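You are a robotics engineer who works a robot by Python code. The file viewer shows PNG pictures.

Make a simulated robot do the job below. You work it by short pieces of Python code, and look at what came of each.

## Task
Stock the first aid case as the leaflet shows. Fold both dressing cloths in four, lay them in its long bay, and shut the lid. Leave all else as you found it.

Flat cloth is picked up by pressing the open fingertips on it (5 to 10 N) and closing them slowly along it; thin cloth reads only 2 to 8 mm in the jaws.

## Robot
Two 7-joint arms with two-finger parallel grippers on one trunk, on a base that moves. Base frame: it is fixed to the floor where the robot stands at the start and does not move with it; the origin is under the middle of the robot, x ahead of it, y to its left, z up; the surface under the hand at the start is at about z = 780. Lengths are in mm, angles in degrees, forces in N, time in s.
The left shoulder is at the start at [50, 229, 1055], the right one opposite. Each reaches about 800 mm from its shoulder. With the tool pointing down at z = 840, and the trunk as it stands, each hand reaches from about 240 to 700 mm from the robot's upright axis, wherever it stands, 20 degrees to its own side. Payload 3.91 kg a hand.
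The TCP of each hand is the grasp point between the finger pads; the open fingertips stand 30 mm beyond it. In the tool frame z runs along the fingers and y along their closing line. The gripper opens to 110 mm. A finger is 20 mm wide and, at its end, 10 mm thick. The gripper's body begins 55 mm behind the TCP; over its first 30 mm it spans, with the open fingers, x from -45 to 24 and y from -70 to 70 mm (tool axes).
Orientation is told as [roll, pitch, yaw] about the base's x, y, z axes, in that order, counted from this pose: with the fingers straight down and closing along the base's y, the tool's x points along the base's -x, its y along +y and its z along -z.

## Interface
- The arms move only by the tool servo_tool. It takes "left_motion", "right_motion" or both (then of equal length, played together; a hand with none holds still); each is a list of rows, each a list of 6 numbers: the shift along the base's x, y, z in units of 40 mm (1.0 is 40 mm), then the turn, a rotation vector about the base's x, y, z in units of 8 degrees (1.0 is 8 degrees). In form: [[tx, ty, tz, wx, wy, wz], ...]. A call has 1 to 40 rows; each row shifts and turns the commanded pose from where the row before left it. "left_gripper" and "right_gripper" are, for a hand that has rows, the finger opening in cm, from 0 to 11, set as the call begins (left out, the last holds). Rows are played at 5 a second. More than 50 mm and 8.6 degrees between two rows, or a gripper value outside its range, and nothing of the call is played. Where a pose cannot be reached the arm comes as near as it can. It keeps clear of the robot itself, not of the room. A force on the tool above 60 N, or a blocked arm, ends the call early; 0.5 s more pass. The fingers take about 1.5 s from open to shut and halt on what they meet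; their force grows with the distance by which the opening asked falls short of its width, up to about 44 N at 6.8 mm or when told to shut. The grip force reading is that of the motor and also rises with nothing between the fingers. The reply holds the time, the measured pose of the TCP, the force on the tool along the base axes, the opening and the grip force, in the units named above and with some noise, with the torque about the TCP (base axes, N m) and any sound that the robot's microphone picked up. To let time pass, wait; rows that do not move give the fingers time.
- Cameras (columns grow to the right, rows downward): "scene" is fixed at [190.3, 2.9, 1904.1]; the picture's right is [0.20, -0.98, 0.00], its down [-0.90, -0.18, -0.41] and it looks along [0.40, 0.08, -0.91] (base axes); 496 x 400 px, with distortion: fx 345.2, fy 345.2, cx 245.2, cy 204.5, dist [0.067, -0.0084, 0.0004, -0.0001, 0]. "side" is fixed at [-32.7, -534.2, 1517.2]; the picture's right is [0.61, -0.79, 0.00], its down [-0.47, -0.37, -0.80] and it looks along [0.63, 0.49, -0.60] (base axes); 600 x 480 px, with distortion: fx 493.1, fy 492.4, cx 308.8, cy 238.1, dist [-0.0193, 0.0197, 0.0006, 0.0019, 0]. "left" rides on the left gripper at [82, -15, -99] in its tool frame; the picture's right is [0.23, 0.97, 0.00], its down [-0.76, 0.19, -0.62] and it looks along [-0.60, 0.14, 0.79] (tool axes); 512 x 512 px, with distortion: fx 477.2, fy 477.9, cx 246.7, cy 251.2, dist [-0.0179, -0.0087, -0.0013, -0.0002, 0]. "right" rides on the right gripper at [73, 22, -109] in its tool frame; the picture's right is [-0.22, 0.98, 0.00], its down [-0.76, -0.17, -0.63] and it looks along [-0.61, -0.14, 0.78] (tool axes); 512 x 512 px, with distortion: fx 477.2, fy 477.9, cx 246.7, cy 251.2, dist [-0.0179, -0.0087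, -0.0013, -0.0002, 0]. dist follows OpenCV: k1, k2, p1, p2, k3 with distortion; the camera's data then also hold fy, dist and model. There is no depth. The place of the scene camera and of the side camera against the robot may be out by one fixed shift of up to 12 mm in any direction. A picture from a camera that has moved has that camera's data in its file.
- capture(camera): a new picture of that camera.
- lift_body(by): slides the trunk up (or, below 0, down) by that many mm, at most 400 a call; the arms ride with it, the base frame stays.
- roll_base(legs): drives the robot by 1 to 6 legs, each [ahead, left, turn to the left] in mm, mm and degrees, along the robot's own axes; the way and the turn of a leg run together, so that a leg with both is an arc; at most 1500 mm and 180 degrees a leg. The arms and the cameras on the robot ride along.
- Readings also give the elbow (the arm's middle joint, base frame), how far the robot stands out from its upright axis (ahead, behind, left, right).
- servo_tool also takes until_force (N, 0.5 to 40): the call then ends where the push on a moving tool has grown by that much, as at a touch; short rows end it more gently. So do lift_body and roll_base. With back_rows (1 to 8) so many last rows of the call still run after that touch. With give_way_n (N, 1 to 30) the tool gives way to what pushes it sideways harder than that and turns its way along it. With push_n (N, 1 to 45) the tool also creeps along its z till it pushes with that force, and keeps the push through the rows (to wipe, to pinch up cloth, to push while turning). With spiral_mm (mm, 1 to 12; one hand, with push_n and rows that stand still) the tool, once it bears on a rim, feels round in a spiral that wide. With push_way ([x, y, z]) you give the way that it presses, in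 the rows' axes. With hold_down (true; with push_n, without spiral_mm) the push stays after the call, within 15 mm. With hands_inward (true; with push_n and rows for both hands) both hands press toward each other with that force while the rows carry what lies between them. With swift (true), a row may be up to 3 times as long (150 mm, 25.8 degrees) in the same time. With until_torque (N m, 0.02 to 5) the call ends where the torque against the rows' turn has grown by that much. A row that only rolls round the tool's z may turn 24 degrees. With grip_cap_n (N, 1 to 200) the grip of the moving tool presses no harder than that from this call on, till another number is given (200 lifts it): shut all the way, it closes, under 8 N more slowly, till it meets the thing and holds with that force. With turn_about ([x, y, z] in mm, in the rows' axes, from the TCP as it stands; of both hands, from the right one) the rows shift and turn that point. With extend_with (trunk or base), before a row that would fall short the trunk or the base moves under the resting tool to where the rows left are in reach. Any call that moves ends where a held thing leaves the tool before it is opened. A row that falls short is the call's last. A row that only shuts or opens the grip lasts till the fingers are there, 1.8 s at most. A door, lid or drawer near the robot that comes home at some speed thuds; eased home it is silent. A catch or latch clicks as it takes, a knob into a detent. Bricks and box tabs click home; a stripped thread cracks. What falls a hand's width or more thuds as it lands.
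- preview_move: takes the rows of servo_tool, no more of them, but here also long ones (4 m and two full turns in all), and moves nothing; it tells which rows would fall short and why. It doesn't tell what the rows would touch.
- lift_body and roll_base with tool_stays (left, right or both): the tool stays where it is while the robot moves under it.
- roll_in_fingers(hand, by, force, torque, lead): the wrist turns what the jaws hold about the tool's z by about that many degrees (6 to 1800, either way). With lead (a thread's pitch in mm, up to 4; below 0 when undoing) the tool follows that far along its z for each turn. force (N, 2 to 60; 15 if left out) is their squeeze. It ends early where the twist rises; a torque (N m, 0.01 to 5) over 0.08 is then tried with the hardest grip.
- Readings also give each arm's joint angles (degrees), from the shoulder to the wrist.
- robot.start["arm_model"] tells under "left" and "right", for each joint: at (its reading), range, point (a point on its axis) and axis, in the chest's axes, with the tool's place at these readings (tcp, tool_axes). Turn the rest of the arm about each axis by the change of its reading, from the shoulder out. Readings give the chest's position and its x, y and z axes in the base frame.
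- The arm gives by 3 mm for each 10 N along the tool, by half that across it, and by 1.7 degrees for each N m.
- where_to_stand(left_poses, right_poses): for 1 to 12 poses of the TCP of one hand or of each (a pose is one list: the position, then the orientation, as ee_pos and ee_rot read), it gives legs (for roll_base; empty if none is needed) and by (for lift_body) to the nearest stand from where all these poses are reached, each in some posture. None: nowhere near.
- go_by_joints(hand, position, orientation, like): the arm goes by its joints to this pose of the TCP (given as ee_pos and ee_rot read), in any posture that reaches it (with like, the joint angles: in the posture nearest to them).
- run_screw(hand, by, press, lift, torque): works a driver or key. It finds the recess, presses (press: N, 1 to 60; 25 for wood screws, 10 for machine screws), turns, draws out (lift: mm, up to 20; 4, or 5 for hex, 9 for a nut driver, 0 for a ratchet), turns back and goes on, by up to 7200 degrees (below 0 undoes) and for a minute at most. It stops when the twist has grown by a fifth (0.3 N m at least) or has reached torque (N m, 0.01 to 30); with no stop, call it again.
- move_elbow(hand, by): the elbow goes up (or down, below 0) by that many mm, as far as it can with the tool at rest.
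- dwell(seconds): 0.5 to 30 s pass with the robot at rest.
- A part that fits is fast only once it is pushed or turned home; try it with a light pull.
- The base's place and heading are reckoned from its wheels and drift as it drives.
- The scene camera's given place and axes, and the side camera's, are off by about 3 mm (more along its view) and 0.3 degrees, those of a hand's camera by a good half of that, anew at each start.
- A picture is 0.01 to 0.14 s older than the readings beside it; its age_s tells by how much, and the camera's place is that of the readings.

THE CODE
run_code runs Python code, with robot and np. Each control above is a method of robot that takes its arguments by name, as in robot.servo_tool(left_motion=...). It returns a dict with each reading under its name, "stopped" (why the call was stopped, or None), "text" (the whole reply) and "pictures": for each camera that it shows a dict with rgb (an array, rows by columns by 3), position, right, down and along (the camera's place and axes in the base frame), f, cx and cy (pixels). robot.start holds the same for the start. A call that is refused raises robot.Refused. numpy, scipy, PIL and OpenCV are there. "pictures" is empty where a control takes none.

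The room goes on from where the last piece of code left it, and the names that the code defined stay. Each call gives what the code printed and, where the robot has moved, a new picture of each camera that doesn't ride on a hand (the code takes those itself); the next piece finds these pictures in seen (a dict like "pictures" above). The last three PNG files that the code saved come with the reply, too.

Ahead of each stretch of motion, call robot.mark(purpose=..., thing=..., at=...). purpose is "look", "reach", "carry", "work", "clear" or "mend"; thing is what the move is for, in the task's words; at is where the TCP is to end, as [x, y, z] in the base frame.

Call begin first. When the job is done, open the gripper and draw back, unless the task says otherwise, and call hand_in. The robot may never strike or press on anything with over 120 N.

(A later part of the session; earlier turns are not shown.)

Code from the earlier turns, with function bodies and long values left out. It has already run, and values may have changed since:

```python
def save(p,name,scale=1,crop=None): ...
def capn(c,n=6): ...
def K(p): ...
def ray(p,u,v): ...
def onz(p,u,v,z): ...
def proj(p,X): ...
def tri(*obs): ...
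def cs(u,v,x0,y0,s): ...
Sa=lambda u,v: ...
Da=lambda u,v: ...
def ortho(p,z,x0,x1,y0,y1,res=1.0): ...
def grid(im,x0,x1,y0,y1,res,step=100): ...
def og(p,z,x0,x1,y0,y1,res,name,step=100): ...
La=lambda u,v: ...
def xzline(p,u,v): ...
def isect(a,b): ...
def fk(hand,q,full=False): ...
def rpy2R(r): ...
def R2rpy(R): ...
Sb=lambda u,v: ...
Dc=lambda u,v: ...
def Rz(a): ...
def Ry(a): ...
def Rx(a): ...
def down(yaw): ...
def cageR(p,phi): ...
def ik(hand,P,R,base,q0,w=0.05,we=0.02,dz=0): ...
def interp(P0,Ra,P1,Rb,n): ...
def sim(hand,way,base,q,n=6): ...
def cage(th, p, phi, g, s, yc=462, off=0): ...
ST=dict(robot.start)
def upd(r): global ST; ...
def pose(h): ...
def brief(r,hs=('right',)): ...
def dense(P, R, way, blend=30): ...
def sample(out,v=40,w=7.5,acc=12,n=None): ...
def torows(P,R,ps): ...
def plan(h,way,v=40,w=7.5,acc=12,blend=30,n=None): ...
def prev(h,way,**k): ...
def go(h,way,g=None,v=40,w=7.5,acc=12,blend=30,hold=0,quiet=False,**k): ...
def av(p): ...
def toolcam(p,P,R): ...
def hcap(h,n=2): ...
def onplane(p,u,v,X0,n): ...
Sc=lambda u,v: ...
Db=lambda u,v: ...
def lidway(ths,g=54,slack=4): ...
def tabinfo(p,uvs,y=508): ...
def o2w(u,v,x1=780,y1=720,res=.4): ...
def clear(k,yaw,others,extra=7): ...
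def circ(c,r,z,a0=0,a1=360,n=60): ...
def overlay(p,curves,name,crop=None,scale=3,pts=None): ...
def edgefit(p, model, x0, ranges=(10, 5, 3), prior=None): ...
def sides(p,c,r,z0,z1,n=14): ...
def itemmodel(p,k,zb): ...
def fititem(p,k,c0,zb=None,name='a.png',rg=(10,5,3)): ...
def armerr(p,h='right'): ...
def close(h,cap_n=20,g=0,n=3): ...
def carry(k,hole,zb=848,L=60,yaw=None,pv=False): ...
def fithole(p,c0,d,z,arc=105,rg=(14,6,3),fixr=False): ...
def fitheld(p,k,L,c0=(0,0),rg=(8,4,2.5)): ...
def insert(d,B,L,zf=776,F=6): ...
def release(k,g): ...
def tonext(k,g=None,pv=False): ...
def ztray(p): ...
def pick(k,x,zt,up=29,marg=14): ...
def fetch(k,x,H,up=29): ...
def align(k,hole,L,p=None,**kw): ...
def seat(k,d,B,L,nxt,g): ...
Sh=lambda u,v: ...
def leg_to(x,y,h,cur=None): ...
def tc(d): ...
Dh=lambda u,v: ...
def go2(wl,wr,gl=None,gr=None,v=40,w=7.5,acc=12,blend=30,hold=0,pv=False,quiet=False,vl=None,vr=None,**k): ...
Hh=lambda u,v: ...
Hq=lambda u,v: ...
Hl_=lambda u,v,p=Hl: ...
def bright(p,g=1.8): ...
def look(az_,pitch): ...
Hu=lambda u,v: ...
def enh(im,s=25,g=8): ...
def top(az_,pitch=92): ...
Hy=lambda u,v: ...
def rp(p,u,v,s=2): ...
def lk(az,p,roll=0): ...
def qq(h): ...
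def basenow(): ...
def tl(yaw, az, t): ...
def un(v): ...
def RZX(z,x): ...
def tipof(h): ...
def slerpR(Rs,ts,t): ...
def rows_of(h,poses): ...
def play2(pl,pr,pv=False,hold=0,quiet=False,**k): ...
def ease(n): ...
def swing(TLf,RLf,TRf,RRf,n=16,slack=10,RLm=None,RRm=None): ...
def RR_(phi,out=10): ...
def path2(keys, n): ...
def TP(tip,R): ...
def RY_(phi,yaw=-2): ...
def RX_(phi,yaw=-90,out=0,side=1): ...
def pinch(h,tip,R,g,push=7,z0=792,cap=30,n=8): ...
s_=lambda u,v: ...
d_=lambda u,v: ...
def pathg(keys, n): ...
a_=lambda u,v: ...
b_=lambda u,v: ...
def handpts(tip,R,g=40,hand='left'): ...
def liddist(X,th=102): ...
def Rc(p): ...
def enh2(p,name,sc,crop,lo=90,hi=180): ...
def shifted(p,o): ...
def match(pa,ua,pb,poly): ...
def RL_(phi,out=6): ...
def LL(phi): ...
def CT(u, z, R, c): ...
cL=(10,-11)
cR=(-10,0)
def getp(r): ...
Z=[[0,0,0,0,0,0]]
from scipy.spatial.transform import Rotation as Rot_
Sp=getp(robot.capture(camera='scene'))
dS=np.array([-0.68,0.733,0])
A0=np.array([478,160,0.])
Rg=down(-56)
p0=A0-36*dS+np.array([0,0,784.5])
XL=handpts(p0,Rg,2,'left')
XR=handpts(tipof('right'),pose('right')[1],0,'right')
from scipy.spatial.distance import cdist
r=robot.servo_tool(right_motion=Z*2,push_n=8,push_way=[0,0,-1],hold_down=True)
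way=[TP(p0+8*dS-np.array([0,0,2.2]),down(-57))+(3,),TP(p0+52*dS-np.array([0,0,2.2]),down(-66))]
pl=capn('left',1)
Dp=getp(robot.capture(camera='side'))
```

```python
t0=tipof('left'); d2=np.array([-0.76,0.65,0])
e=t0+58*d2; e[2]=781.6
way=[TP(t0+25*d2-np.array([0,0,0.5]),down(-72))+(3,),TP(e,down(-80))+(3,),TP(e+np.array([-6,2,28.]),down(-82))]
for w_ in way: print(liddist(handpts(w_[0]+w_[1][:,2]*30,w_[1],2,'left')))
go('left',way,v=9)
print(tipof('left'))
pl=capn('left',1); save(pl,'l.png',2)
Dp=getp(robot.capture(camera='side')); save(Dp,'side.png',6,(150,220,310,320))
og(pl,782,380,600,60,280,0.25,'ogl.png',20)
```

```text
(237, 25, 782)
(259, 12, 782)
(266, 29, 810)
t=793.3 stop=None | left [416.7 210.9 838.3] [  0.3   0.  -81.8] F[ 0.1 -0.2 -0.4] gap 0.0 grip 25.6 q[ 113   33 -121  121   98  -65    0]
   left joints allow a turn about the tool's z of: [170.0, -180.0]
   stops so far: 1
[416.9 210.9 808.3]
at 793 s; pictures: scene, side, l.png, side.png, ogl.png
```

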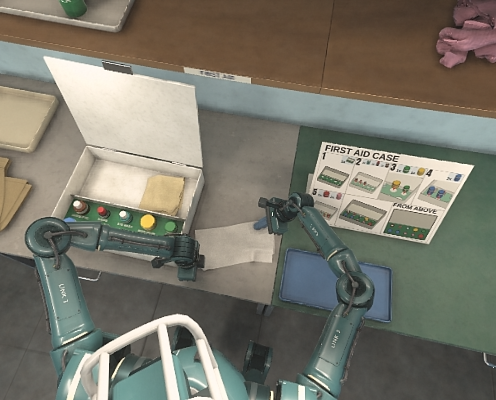

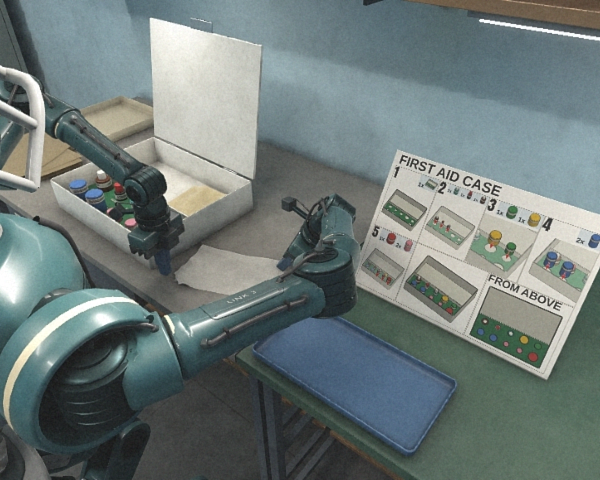

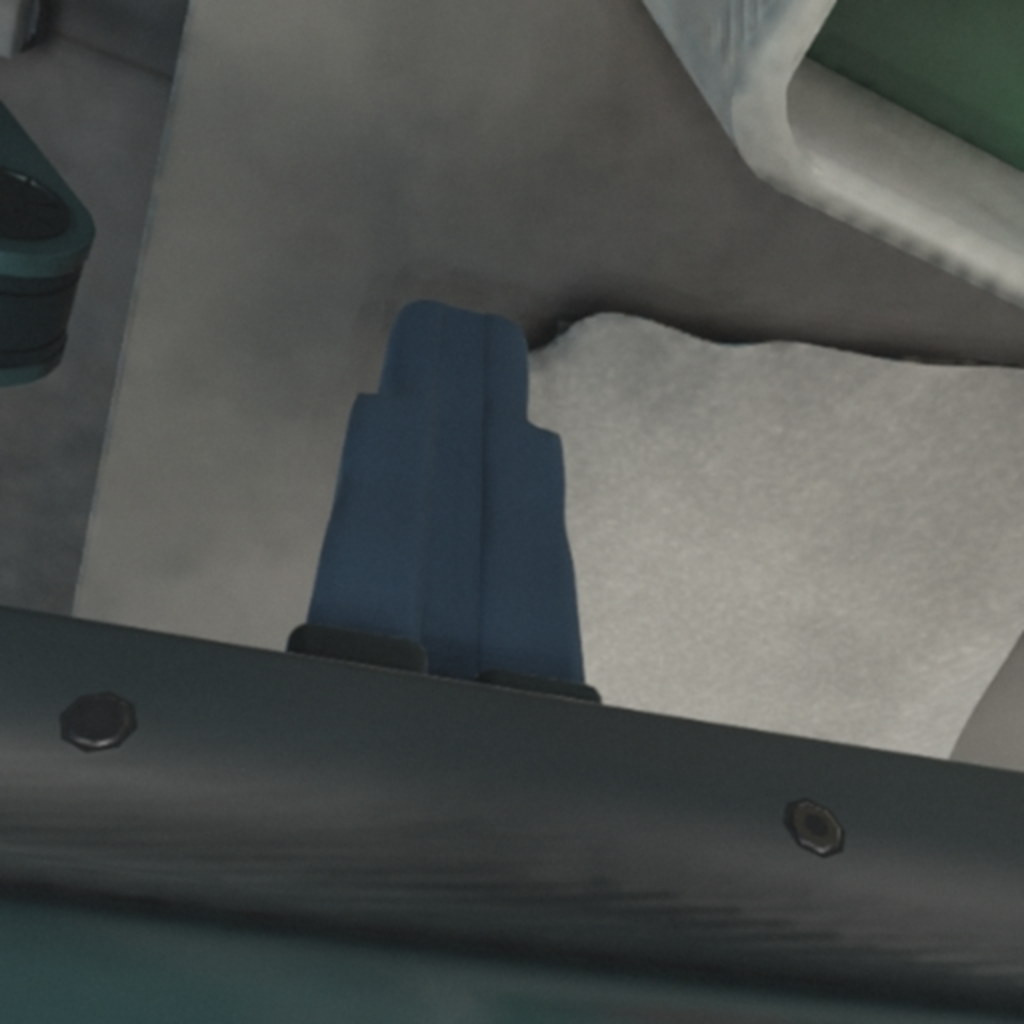

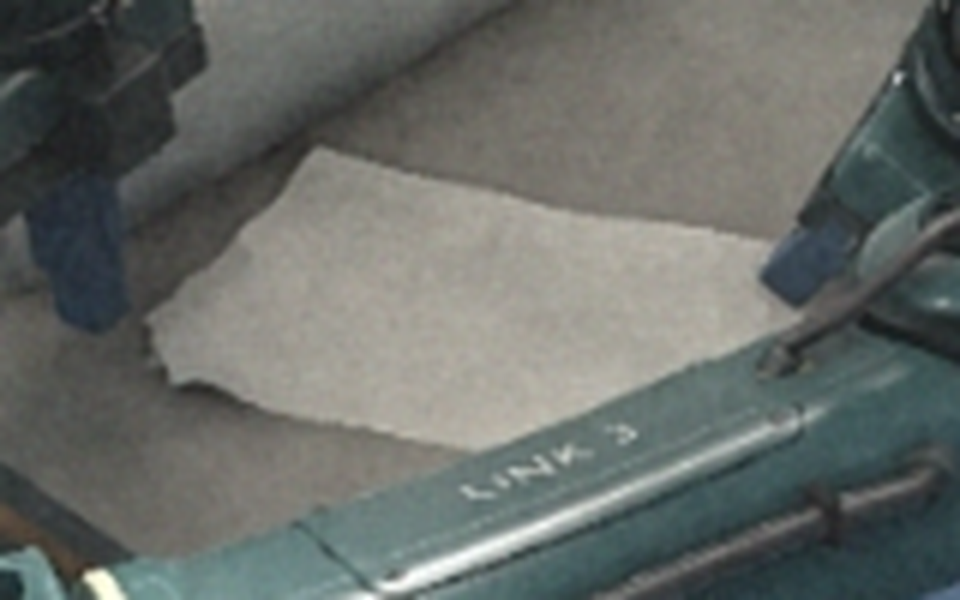

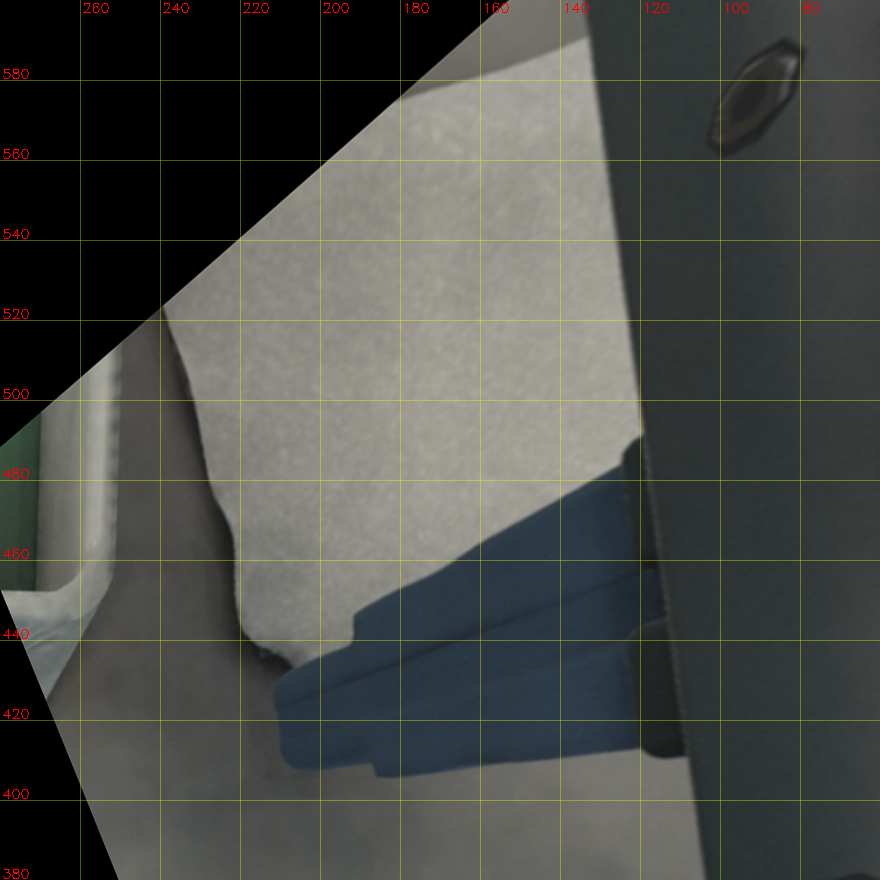

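```python
print(np.round(RY_(0,17),2)); print(np.round(down(17),2)); print(np.round(RY_(27,17),2))
tR=tipof('right'); RRn=pose('right')[1]
wr=[TP(tR+np.array([0,-2,30.]),RRn)+(12,),TP(np.array([545,-110,880.]),RRn)+(25,),TP(np.array([500,-235,890.]),RRn)]
tL=tipof('left')
wl=[TP(tL+np.array([8,-15,35.]),down(-78))+(15,),TP(np.array([480,110,865.]),down(-35))+(25,),TP(np.array([556,18,858.]),down(17))]
print(go2(wl,wr,gl=32,v=28,pv=True))
```

```text
[[-1.  -0.3  0. ]
 [-0.3  1.   0. ]
 [ 0.   0.  -1. ]]
[[-1.  -0.3  0. ]
 [-0.3  1.   0. ]
 [ 0.   0.  -1. ]]
[[-1.  -0.3  0. ]
 [-0.3  0.8 -0.5]
 [ 0.1 -0.4 -0.9]]
17 every row is in reach
{'stopped': None, 'text': 'every row is in reach', 'every row is in reach': '', 'pictures': {}}
at 793 s; pictures: scene, side
```

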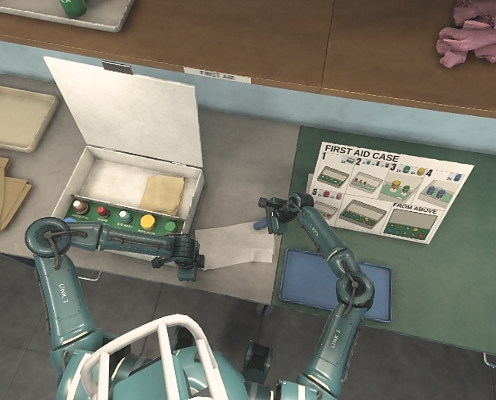

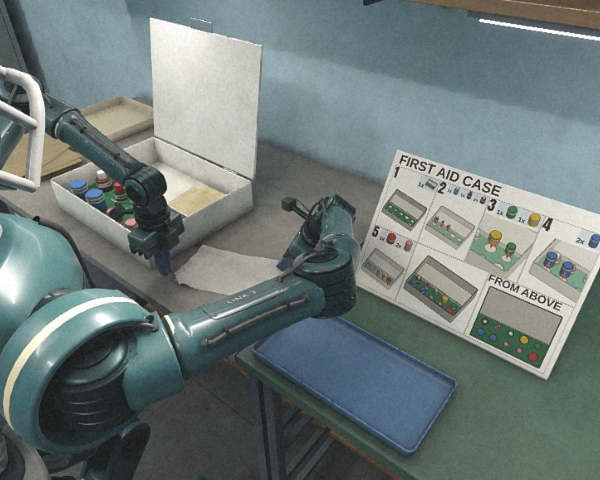

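```python
robot.mark(purpose='reach',thing='white dressing cloth',at=[float(x) for x in wl[-1][0]])
go2(wl,wr,gl=32,v=28)
pl=capn('left',1); save(pl,'l.png',2); pr=capn('right',1); save(pr,'r.png',2)
og(pl,782,460,680,-80,140,0.25,'ogl.png',20)
```

```text
t=797.6 stop=None | left [556.5  18.3 887.9] [-0.1  0.3 17. ] F[-4.6  2.9 -2.2] gap 31.9 grip 0.1 q[ 110   -9 -120   59  125  -75   75] | right [ 504.9 -251.8  911.1] [  0.2  35.  -72.9] F[-1.7  0.   1.9] gap 0.0 grip 4.8 q[ 107   66 -111   81  -47   88  -96]
   left joints allow a turn about the tool's z of: [250.0, -110.0]
   right joints allow a turn about the tool's z of: [270.0, -80.0]
   stops so far: 1
at 798 s; pictures: scene, side, l.png, r.png, ogl.png
```

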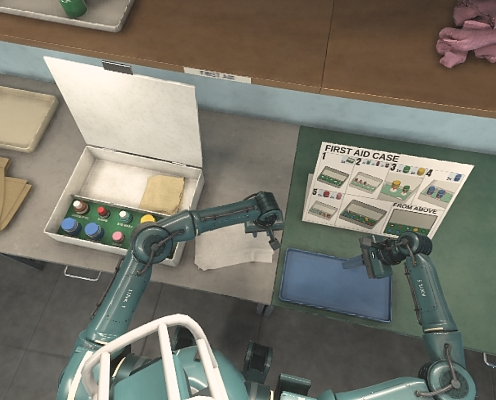

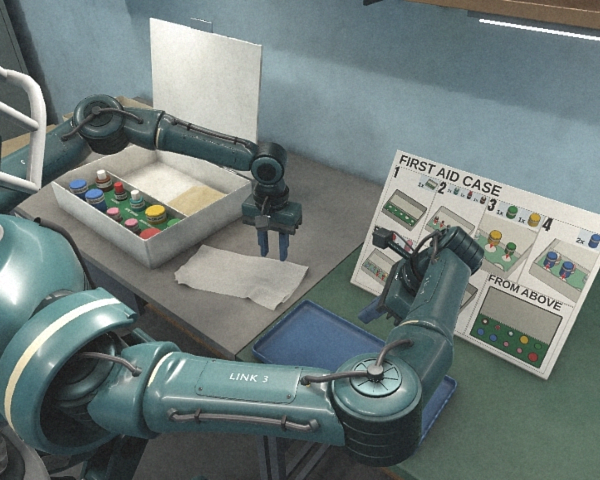

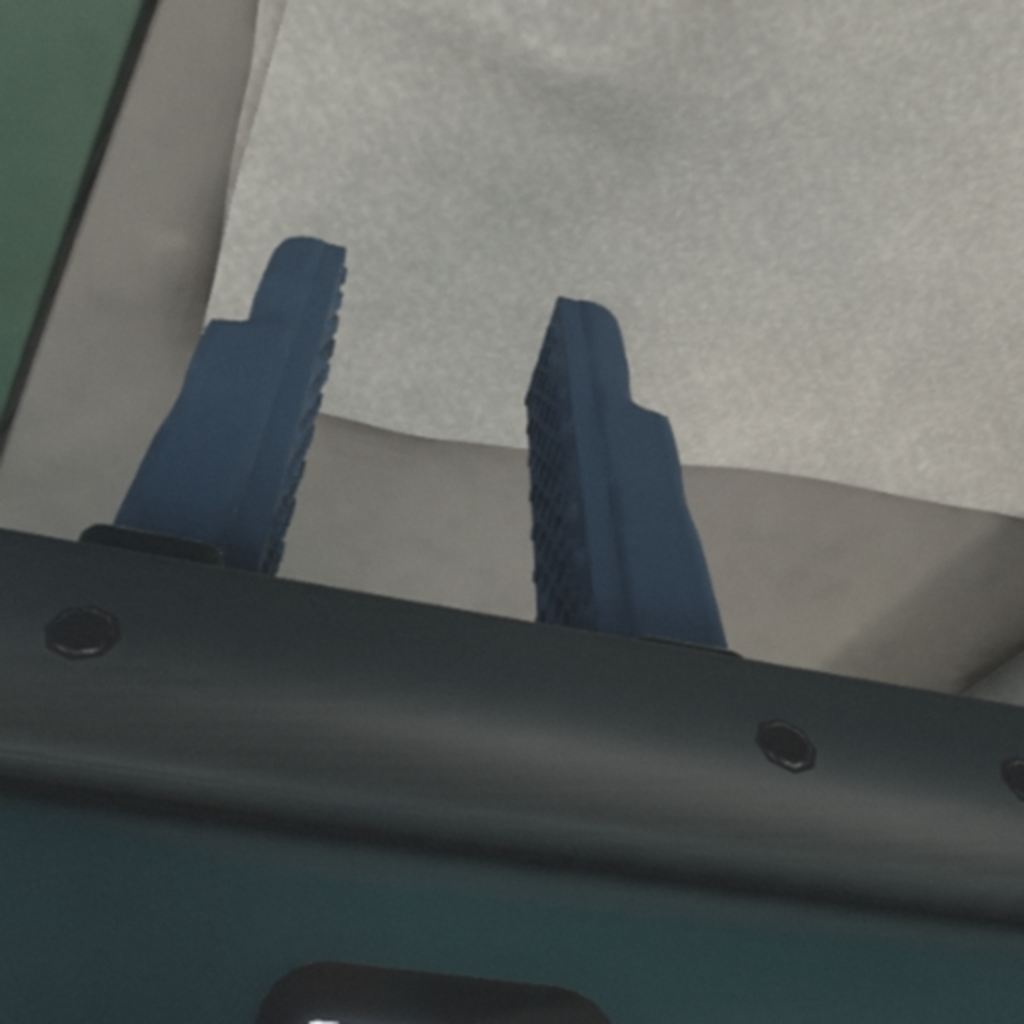

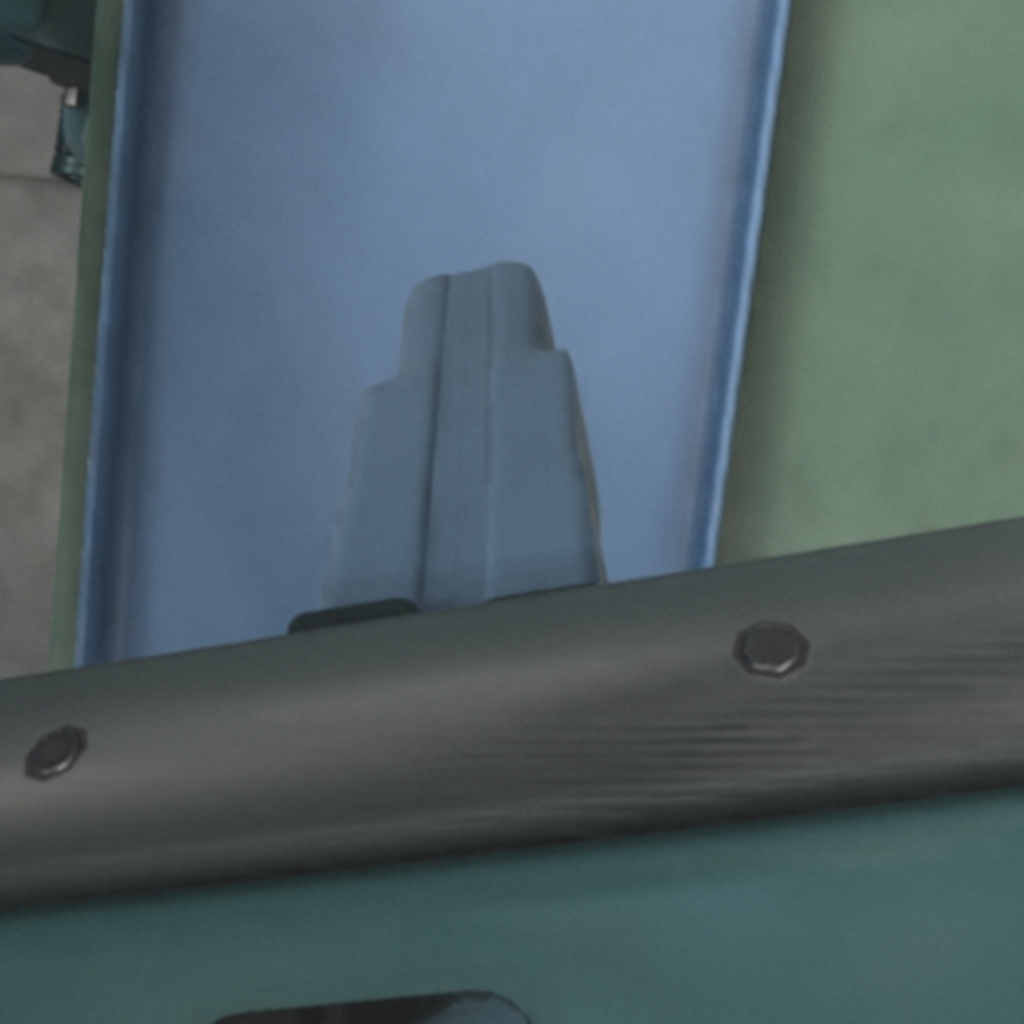

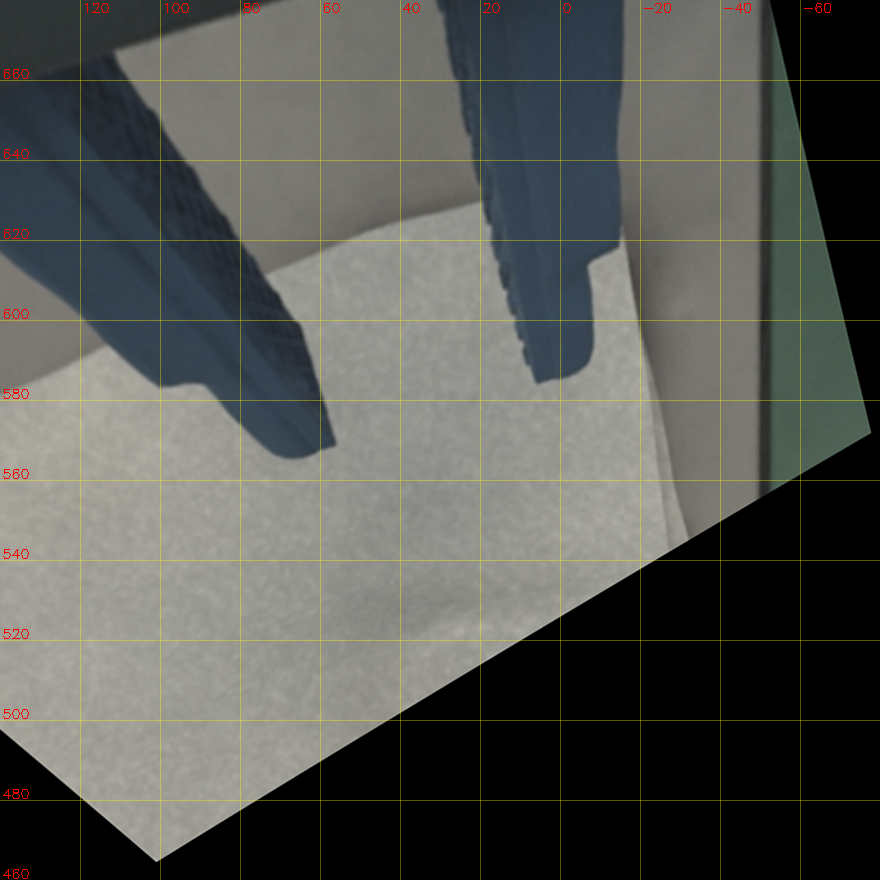

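```python
Sp=getp(robot.capture(camera='scene')); Dp=getp(robot.capture(camera='side'))
save(Dp,'side.png',6,(160,220,330,330))
og(Sp,787,380,720,-120,300,0.5,'og.png',50)
og(Dp,787,380,720,-120,300,0.5,'ogd.png',50)
print(ST['left_elbow'])
```

```text
[389.9, 257.9, 1146.9]
at 798 s; pictures: side.png, og.png, ogd.png
```

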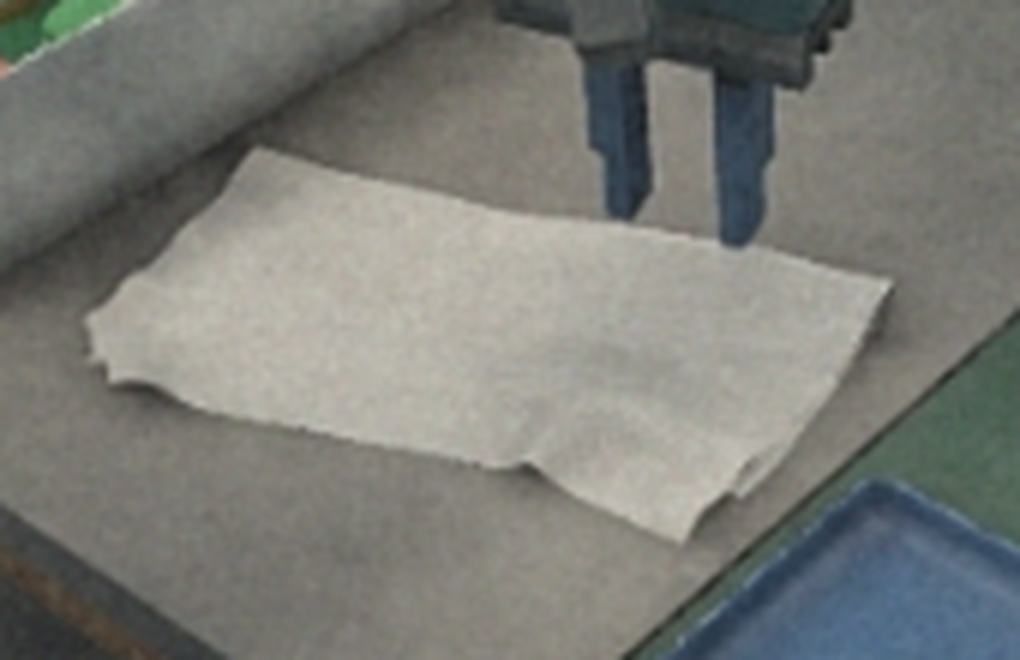

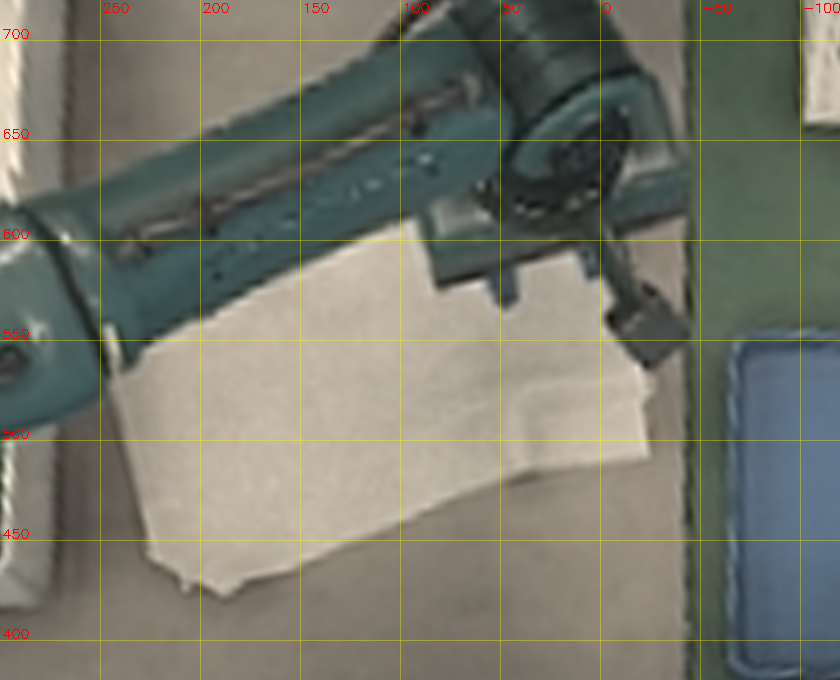

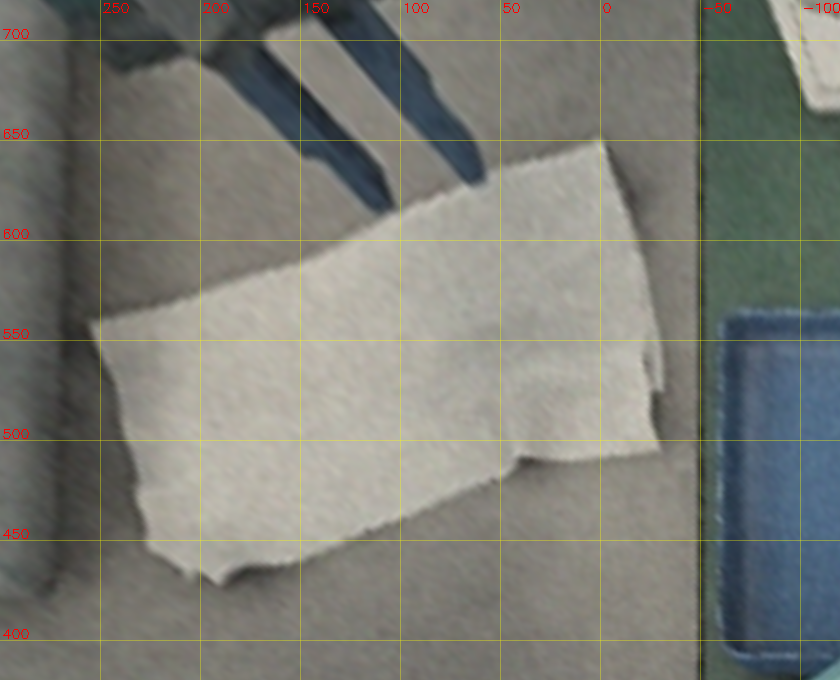

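```python
import cv2
Dp=capn('side',12); Sp=capn('scene',12)
def sharp(p,a=1.3,s=1.1):
    q=dict(p); im=p['rgb'].astype(np.float32); b=cv2.GaussianBlur(im,(0,0),s)
    im=im+a*(im-b); q['rgb']=np.clip((im-60)*1.45,0,255).astype(np.uint8); return q
save(sharp(Dp),'side.png',8,(165,235,320,320))
og(sharp(Sp),787,400,680,-60,280,0.33,'og.png',20)
og(sharp(Dp),787,400,680,-60,280,0.33,'ogd.png',20)
```

```text
at 798 s; pictures: side.png, og.png, ogd.png
```

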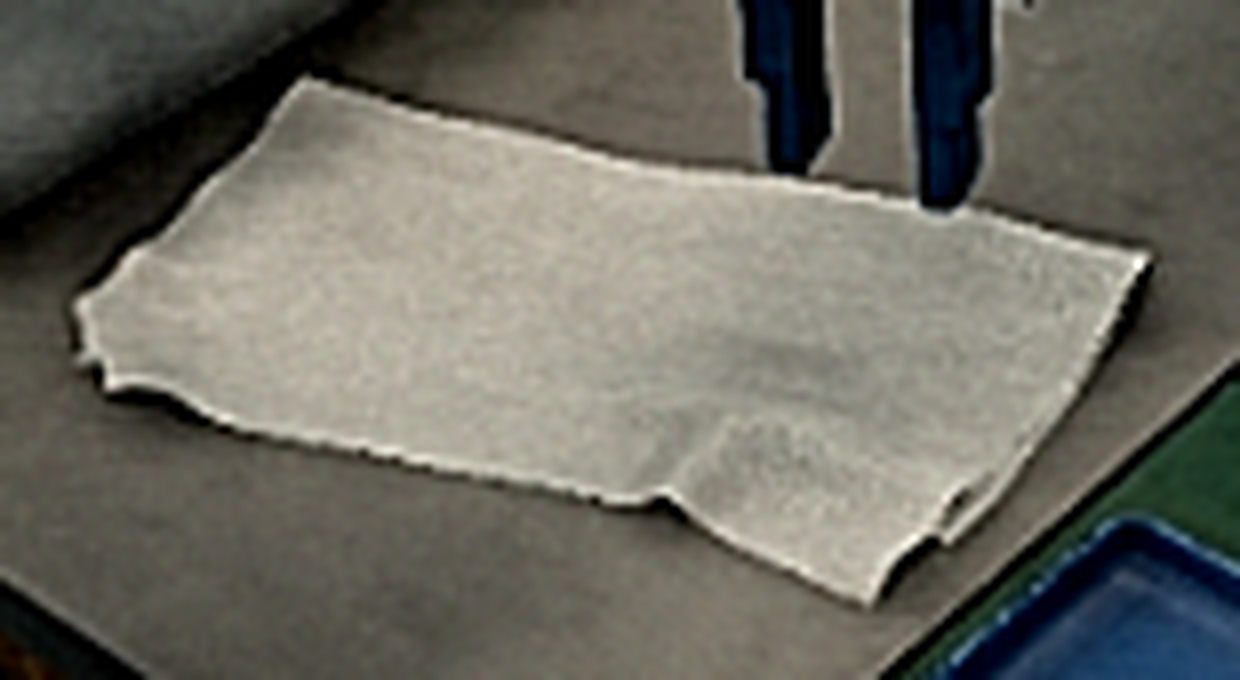

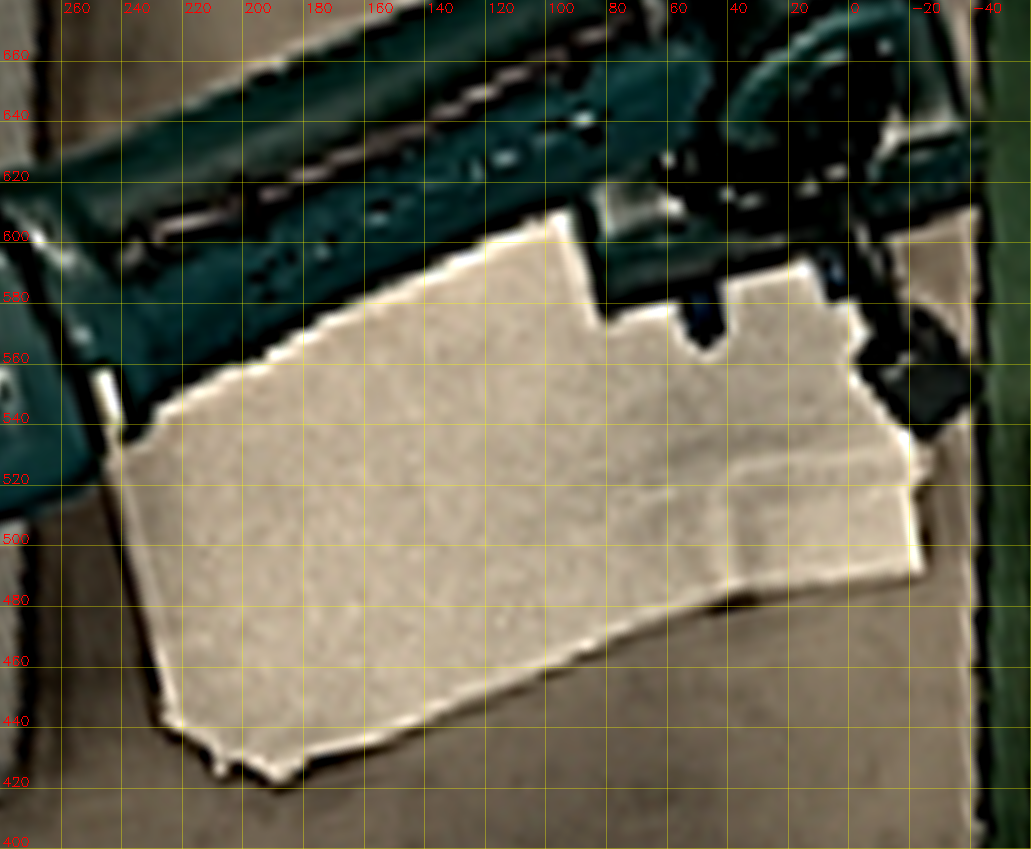

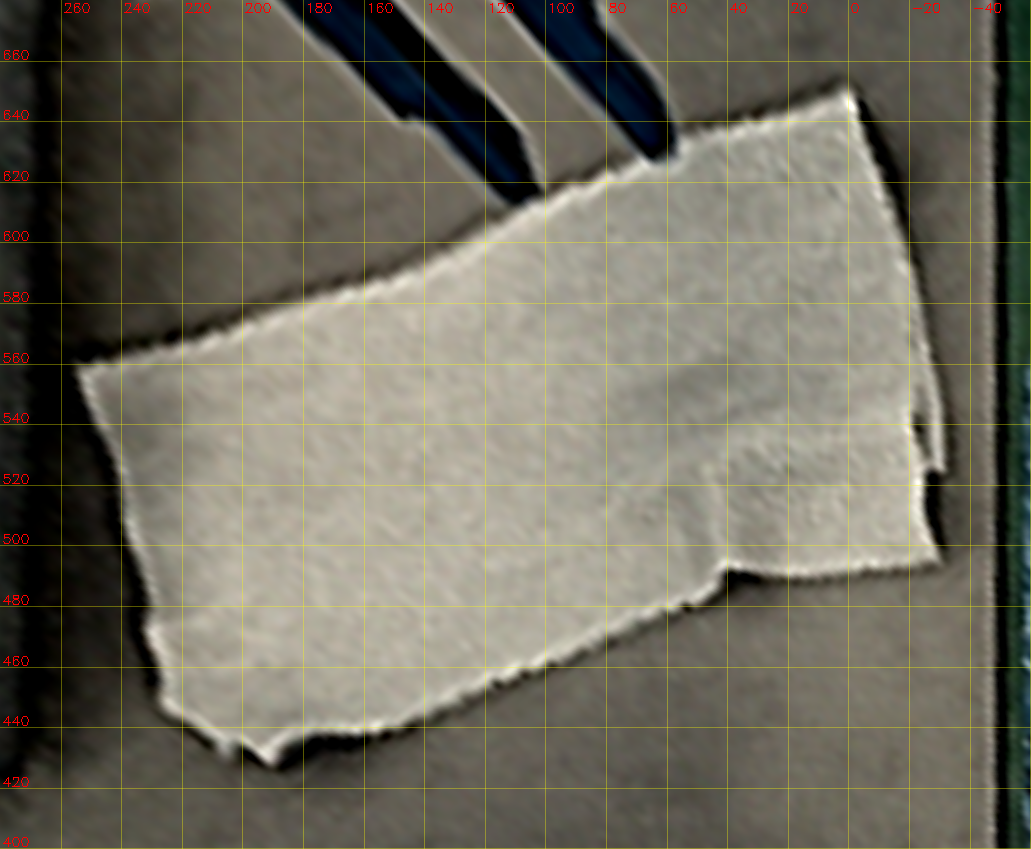

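```python
LT,res=tri((Dp,397,150),(Sp,323,142)); LB,res2=tri((Dp,355,283),(Sp,302,221)); print(LT,res,LB,res2)
ya=13; u_=np.array([np.cos(np.radians(ya)),np.sin(np.radians(ya)),0]); v_=np.array([-u_[1],u_[0],0]); H_=np.array([514.,-8,0])
RLp=Rz(ya)@RR_(22,-33); RLp0=Rz(ya)@RR_(-2,-33); RRp=Rz(ya)@RR_(0,32)
def tipR(w): return w[0]+w[1][:,2]*30
Lf=np.array([[655,-103,780]])+np.linspace(0,1,30)[:,None]*(LT+np.array([3,-4,-9])-np.array([655,-103,780]))
Lf=np.vstack([Lf+np.array([0,-y,0]) for y in range(0,200,10)])
for uu in (86,112):
    w_=CT(uu,777,RRp,cR); XR=handpts(tipR(w_),RRp,0,'right')
    wrist=tipR(w_)-RRp[:,2]*np.linspace(115,260,8)[:,None]
    print(uu,'leaflet',cdist(XR,Lf).min(),cdist(wrist,Lf).min()-50)
XR=handpts(tipR(CT(86,777,RRp,cR)),RRp,0,'right')
for w_,g in ((CT(-22,782,RLp,cL),8),(CT(-2,782,RLp,cL),8),(CT(0,782,RLp0,(10,-9)),4)):
    print(cdist(handpts(tipR(w_),w_[1],g,'left'),XR).min())
tL=tipof('left')
wl=[TP(np.array([510,5,850.]),Rz(-35)@down(0))+(20,),CT(-30,825,RLp,cL)+(12,),CT(-22,795,RLp,cL)]
wr=[TP(np.array([560,-110,880.]),RRp)+(25,),CT(86,830,RRp,cR)+(12,),CT(86,790,RRp,cR)]
print(go2(wl,wr,gl=8,gr=2,v=26,pv=True)['text'])
```

```text
[ 807.6 -107.8 1051. ] [2.9, 2.9] [ 666.4 -109.8  780.3] [8.3, 8.3]
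86 leaflet 37.93240038794753 61.068238510447344
112 leaflet 36.54435772058109 46.4263770601425
35.0600088398649
32.866632611405706
18.26149435267332
19 every row is in reach
every row is in reach
at 798 s; pictures: scene, side
```

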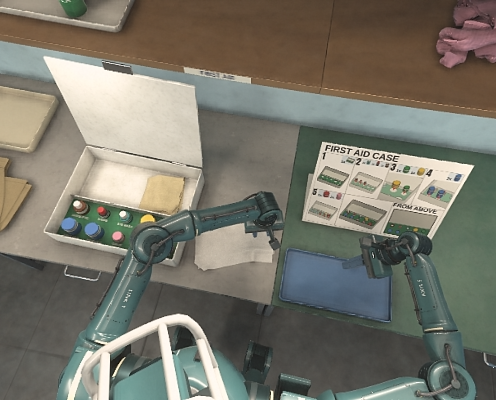

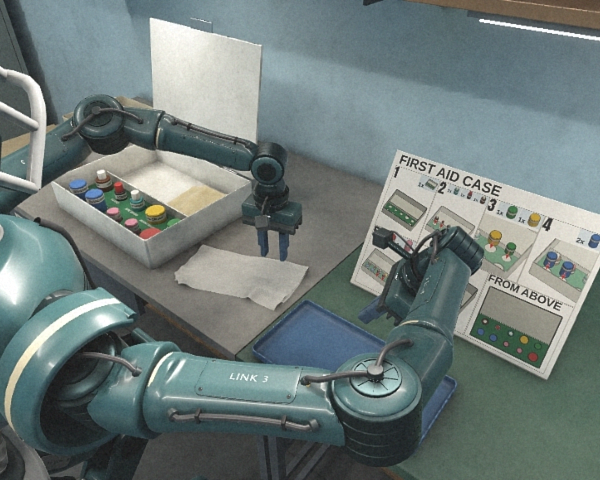

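```python
robot.mark(purpose='mend',thing='white dressing cloth',at=[float(x) for x in wl[-1][0]])
go2([wl[0],wl[1][:2]],[(wr[0][0],wr[0][1])],gl=8,gr=2,v=26,quiet=True)
go2([wl[2]],wr[1:],v=24)
pl=capn('left',1); pr=capn('right',1)
save(pl,'l.png',2)
og(pl,781,440,660,-70,90,0.25,'ogl.png',20)
og(pr,779,460,680,-70,120,0.25,'ogr.png',20)
PL,RLn=pose('left'); PR,RRn=pose('right')
print(PL+RLn@np.array([10,-11,30.]), PR+RRn@np.array([-10,0,30.]))
```

```text
t=804.1 stop=None | left [490.1  -5.6 827.4] [ 25.5 -30.4 -90.6] F[-2.6  1.  -1.1] gap 7.5 grip 0.1 q[ 109    4 -124  106   53  -35   46] | right [599.2   3.7 820.7] [ -0.3  32.  -77.1] F[-1.8 -0.4  2.1] gap 0.0 grip 4.4 q[  92   28 -109   68  -49   64  -76]
   left joints allow a turn about the tool's z of: [280.0, -200.0]
   right joints allow a turn about the tool's z of: [270.0, -100.0]
   stops so far: 1
[493.  -13.1 794.9] [597.4  10.9 790. ]
at 804 s; pictures: scene, side, l.png, ogl.png, ogr.png
```

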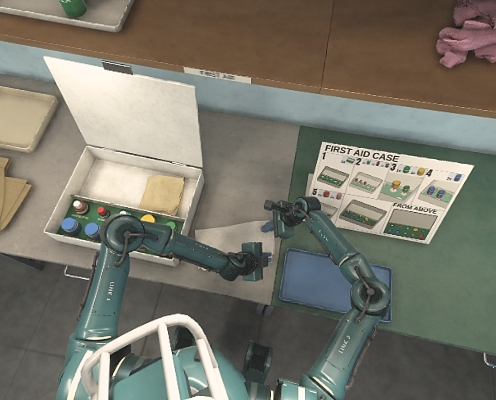

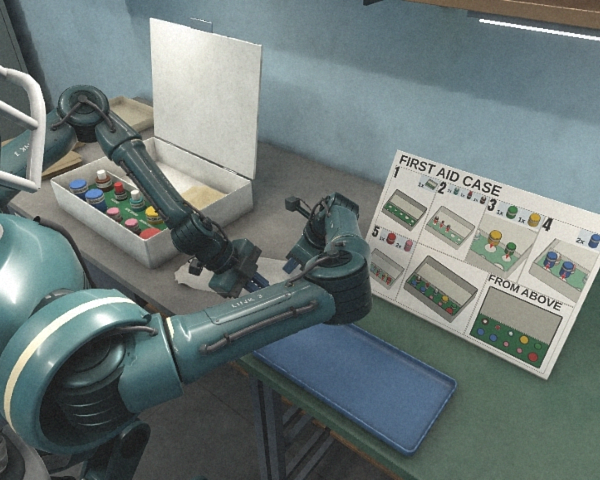

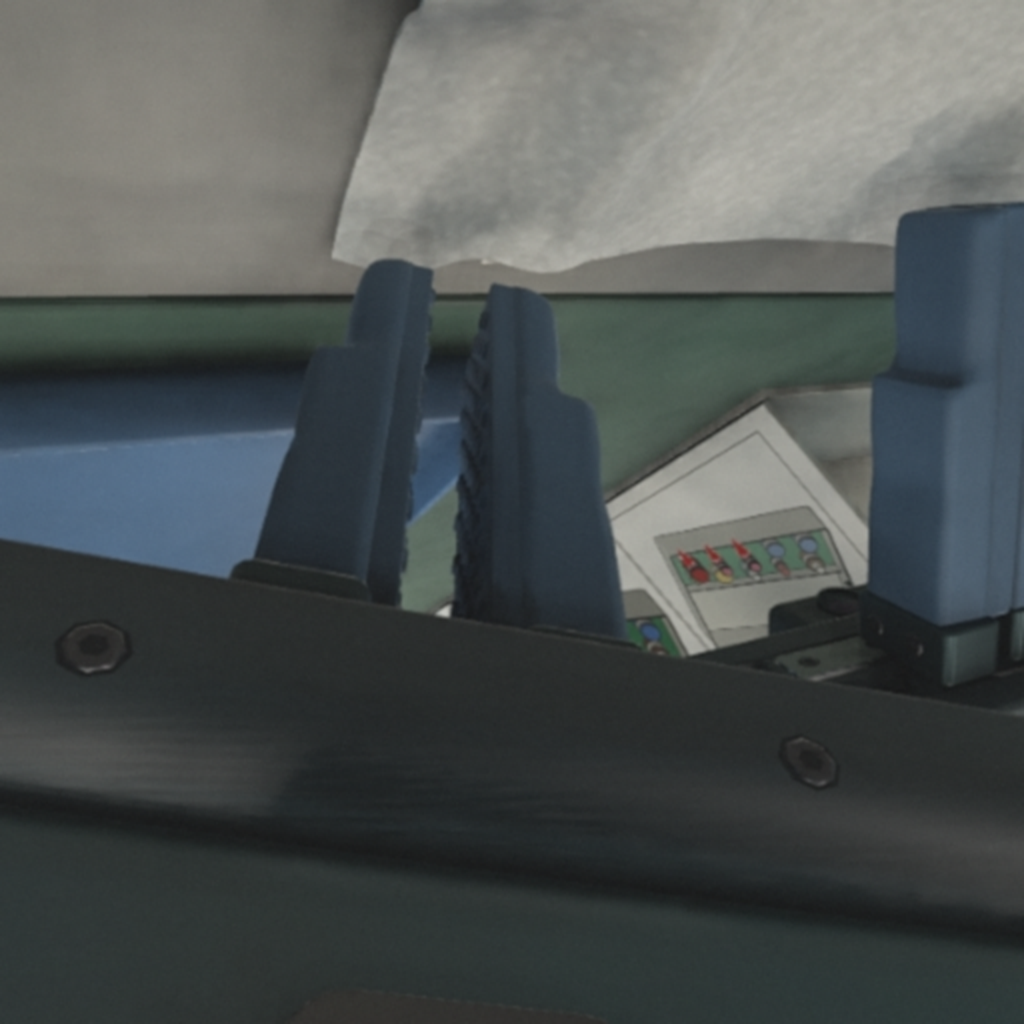

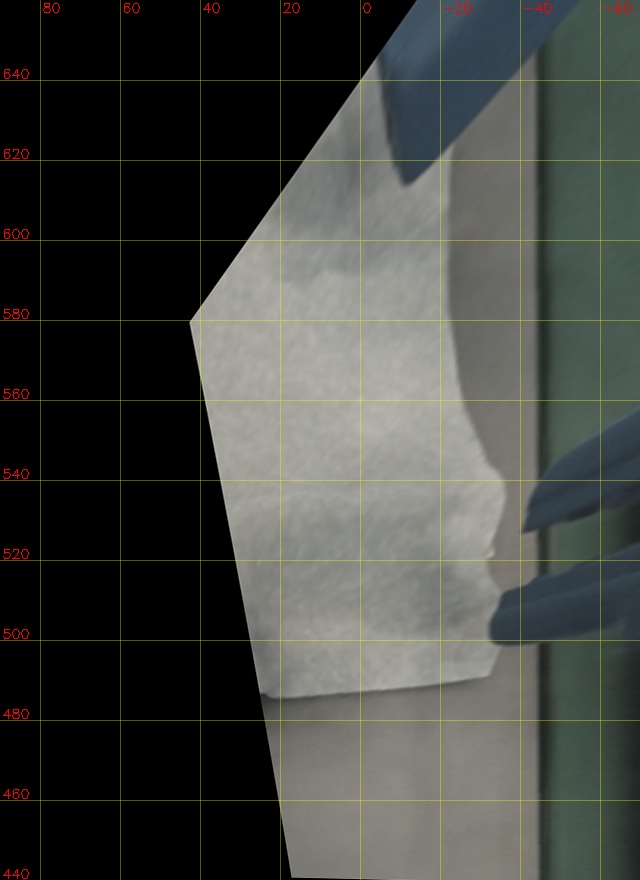

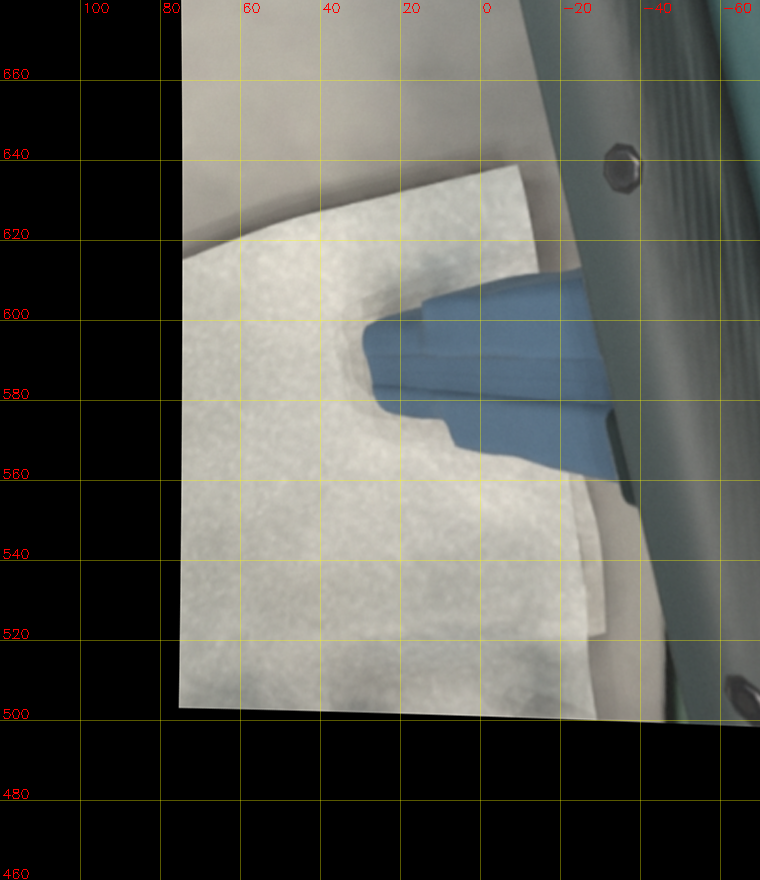

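```python
robot.mark(purpose='mend',thing='white dressing cloth',at=[float(x) for x in CT(0,782,RLp0,(10,-9))[0]])
go2([CT(-21.5,784.5,RLp,cL)],[CT(86,779,RRp,cR)],v=14,quiet=True)
r=robot.servo_tool(right_motion=Z*3,push_n=7,push_way=[0,0,-1],hold_down=True); upd(r)
r=robot.servo_tool(left_motion=Z*4,push_n=4,push_way=[0,0,-1]); upd(r); print(r['left_force'],r['right_force'])
d=u_*22/40/6
r=robot.servo_tool(left_motion=[[float(d[0]),float(d[1]),0,0,0,0]]*6,push_n=4,push_way=[0,0,-1]); upd(r); print(r['stopped'], r['left_force'], r['right_force'])
pl0=capn('left',1); save(pl0,'l0.png',2)
PL,RLn=pose('left')
rv=np.degrees(Rot_.from_matrix(RLp0@RLn.T).as_rotvec())
cpt=RLn@np.array([10,-9,30.]); d=u_*1/40/6
rows=[[d[0],d[1],0,*(rv/8/6)]]*6+Z
r=robot.servo_tool(left_motion=[list(map(float,x)) for x in rows],left_gripper=0.4,push_n=11,push_way=[0,0,-1],turn_about=[float(x) for x in cpt],hold_down=True); upd(r); print(r['stopped'], r['left_force'], r['right_force'], r['left_finger_gap'])
PL,RLn=pose('left'); PR,RRn=pose('right')
print(PL+RLn@np.array([10,0,30.]), PR+RRn@np.array([-10,0,30.]))
pl=capn('left',1); save(pl,'l.png',2); pr=capn('right',1); save(pr,'r.png',2)
```

```text
[-3.0, 2.1, 5.3] [-2.4, -0.9, 7.2]
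None [-3.5, 0.5, 4.2] [-2.2, -0.8, 7.1]
None [-1.7, 2.4, 10.6] [-1.9, -0.4, 6.8] 3.9
[527.   -5.9 782.9] [598.2  11.5 776.8]
at 810 s; pictures: scene, side, l0.png, l.png, r.png
```

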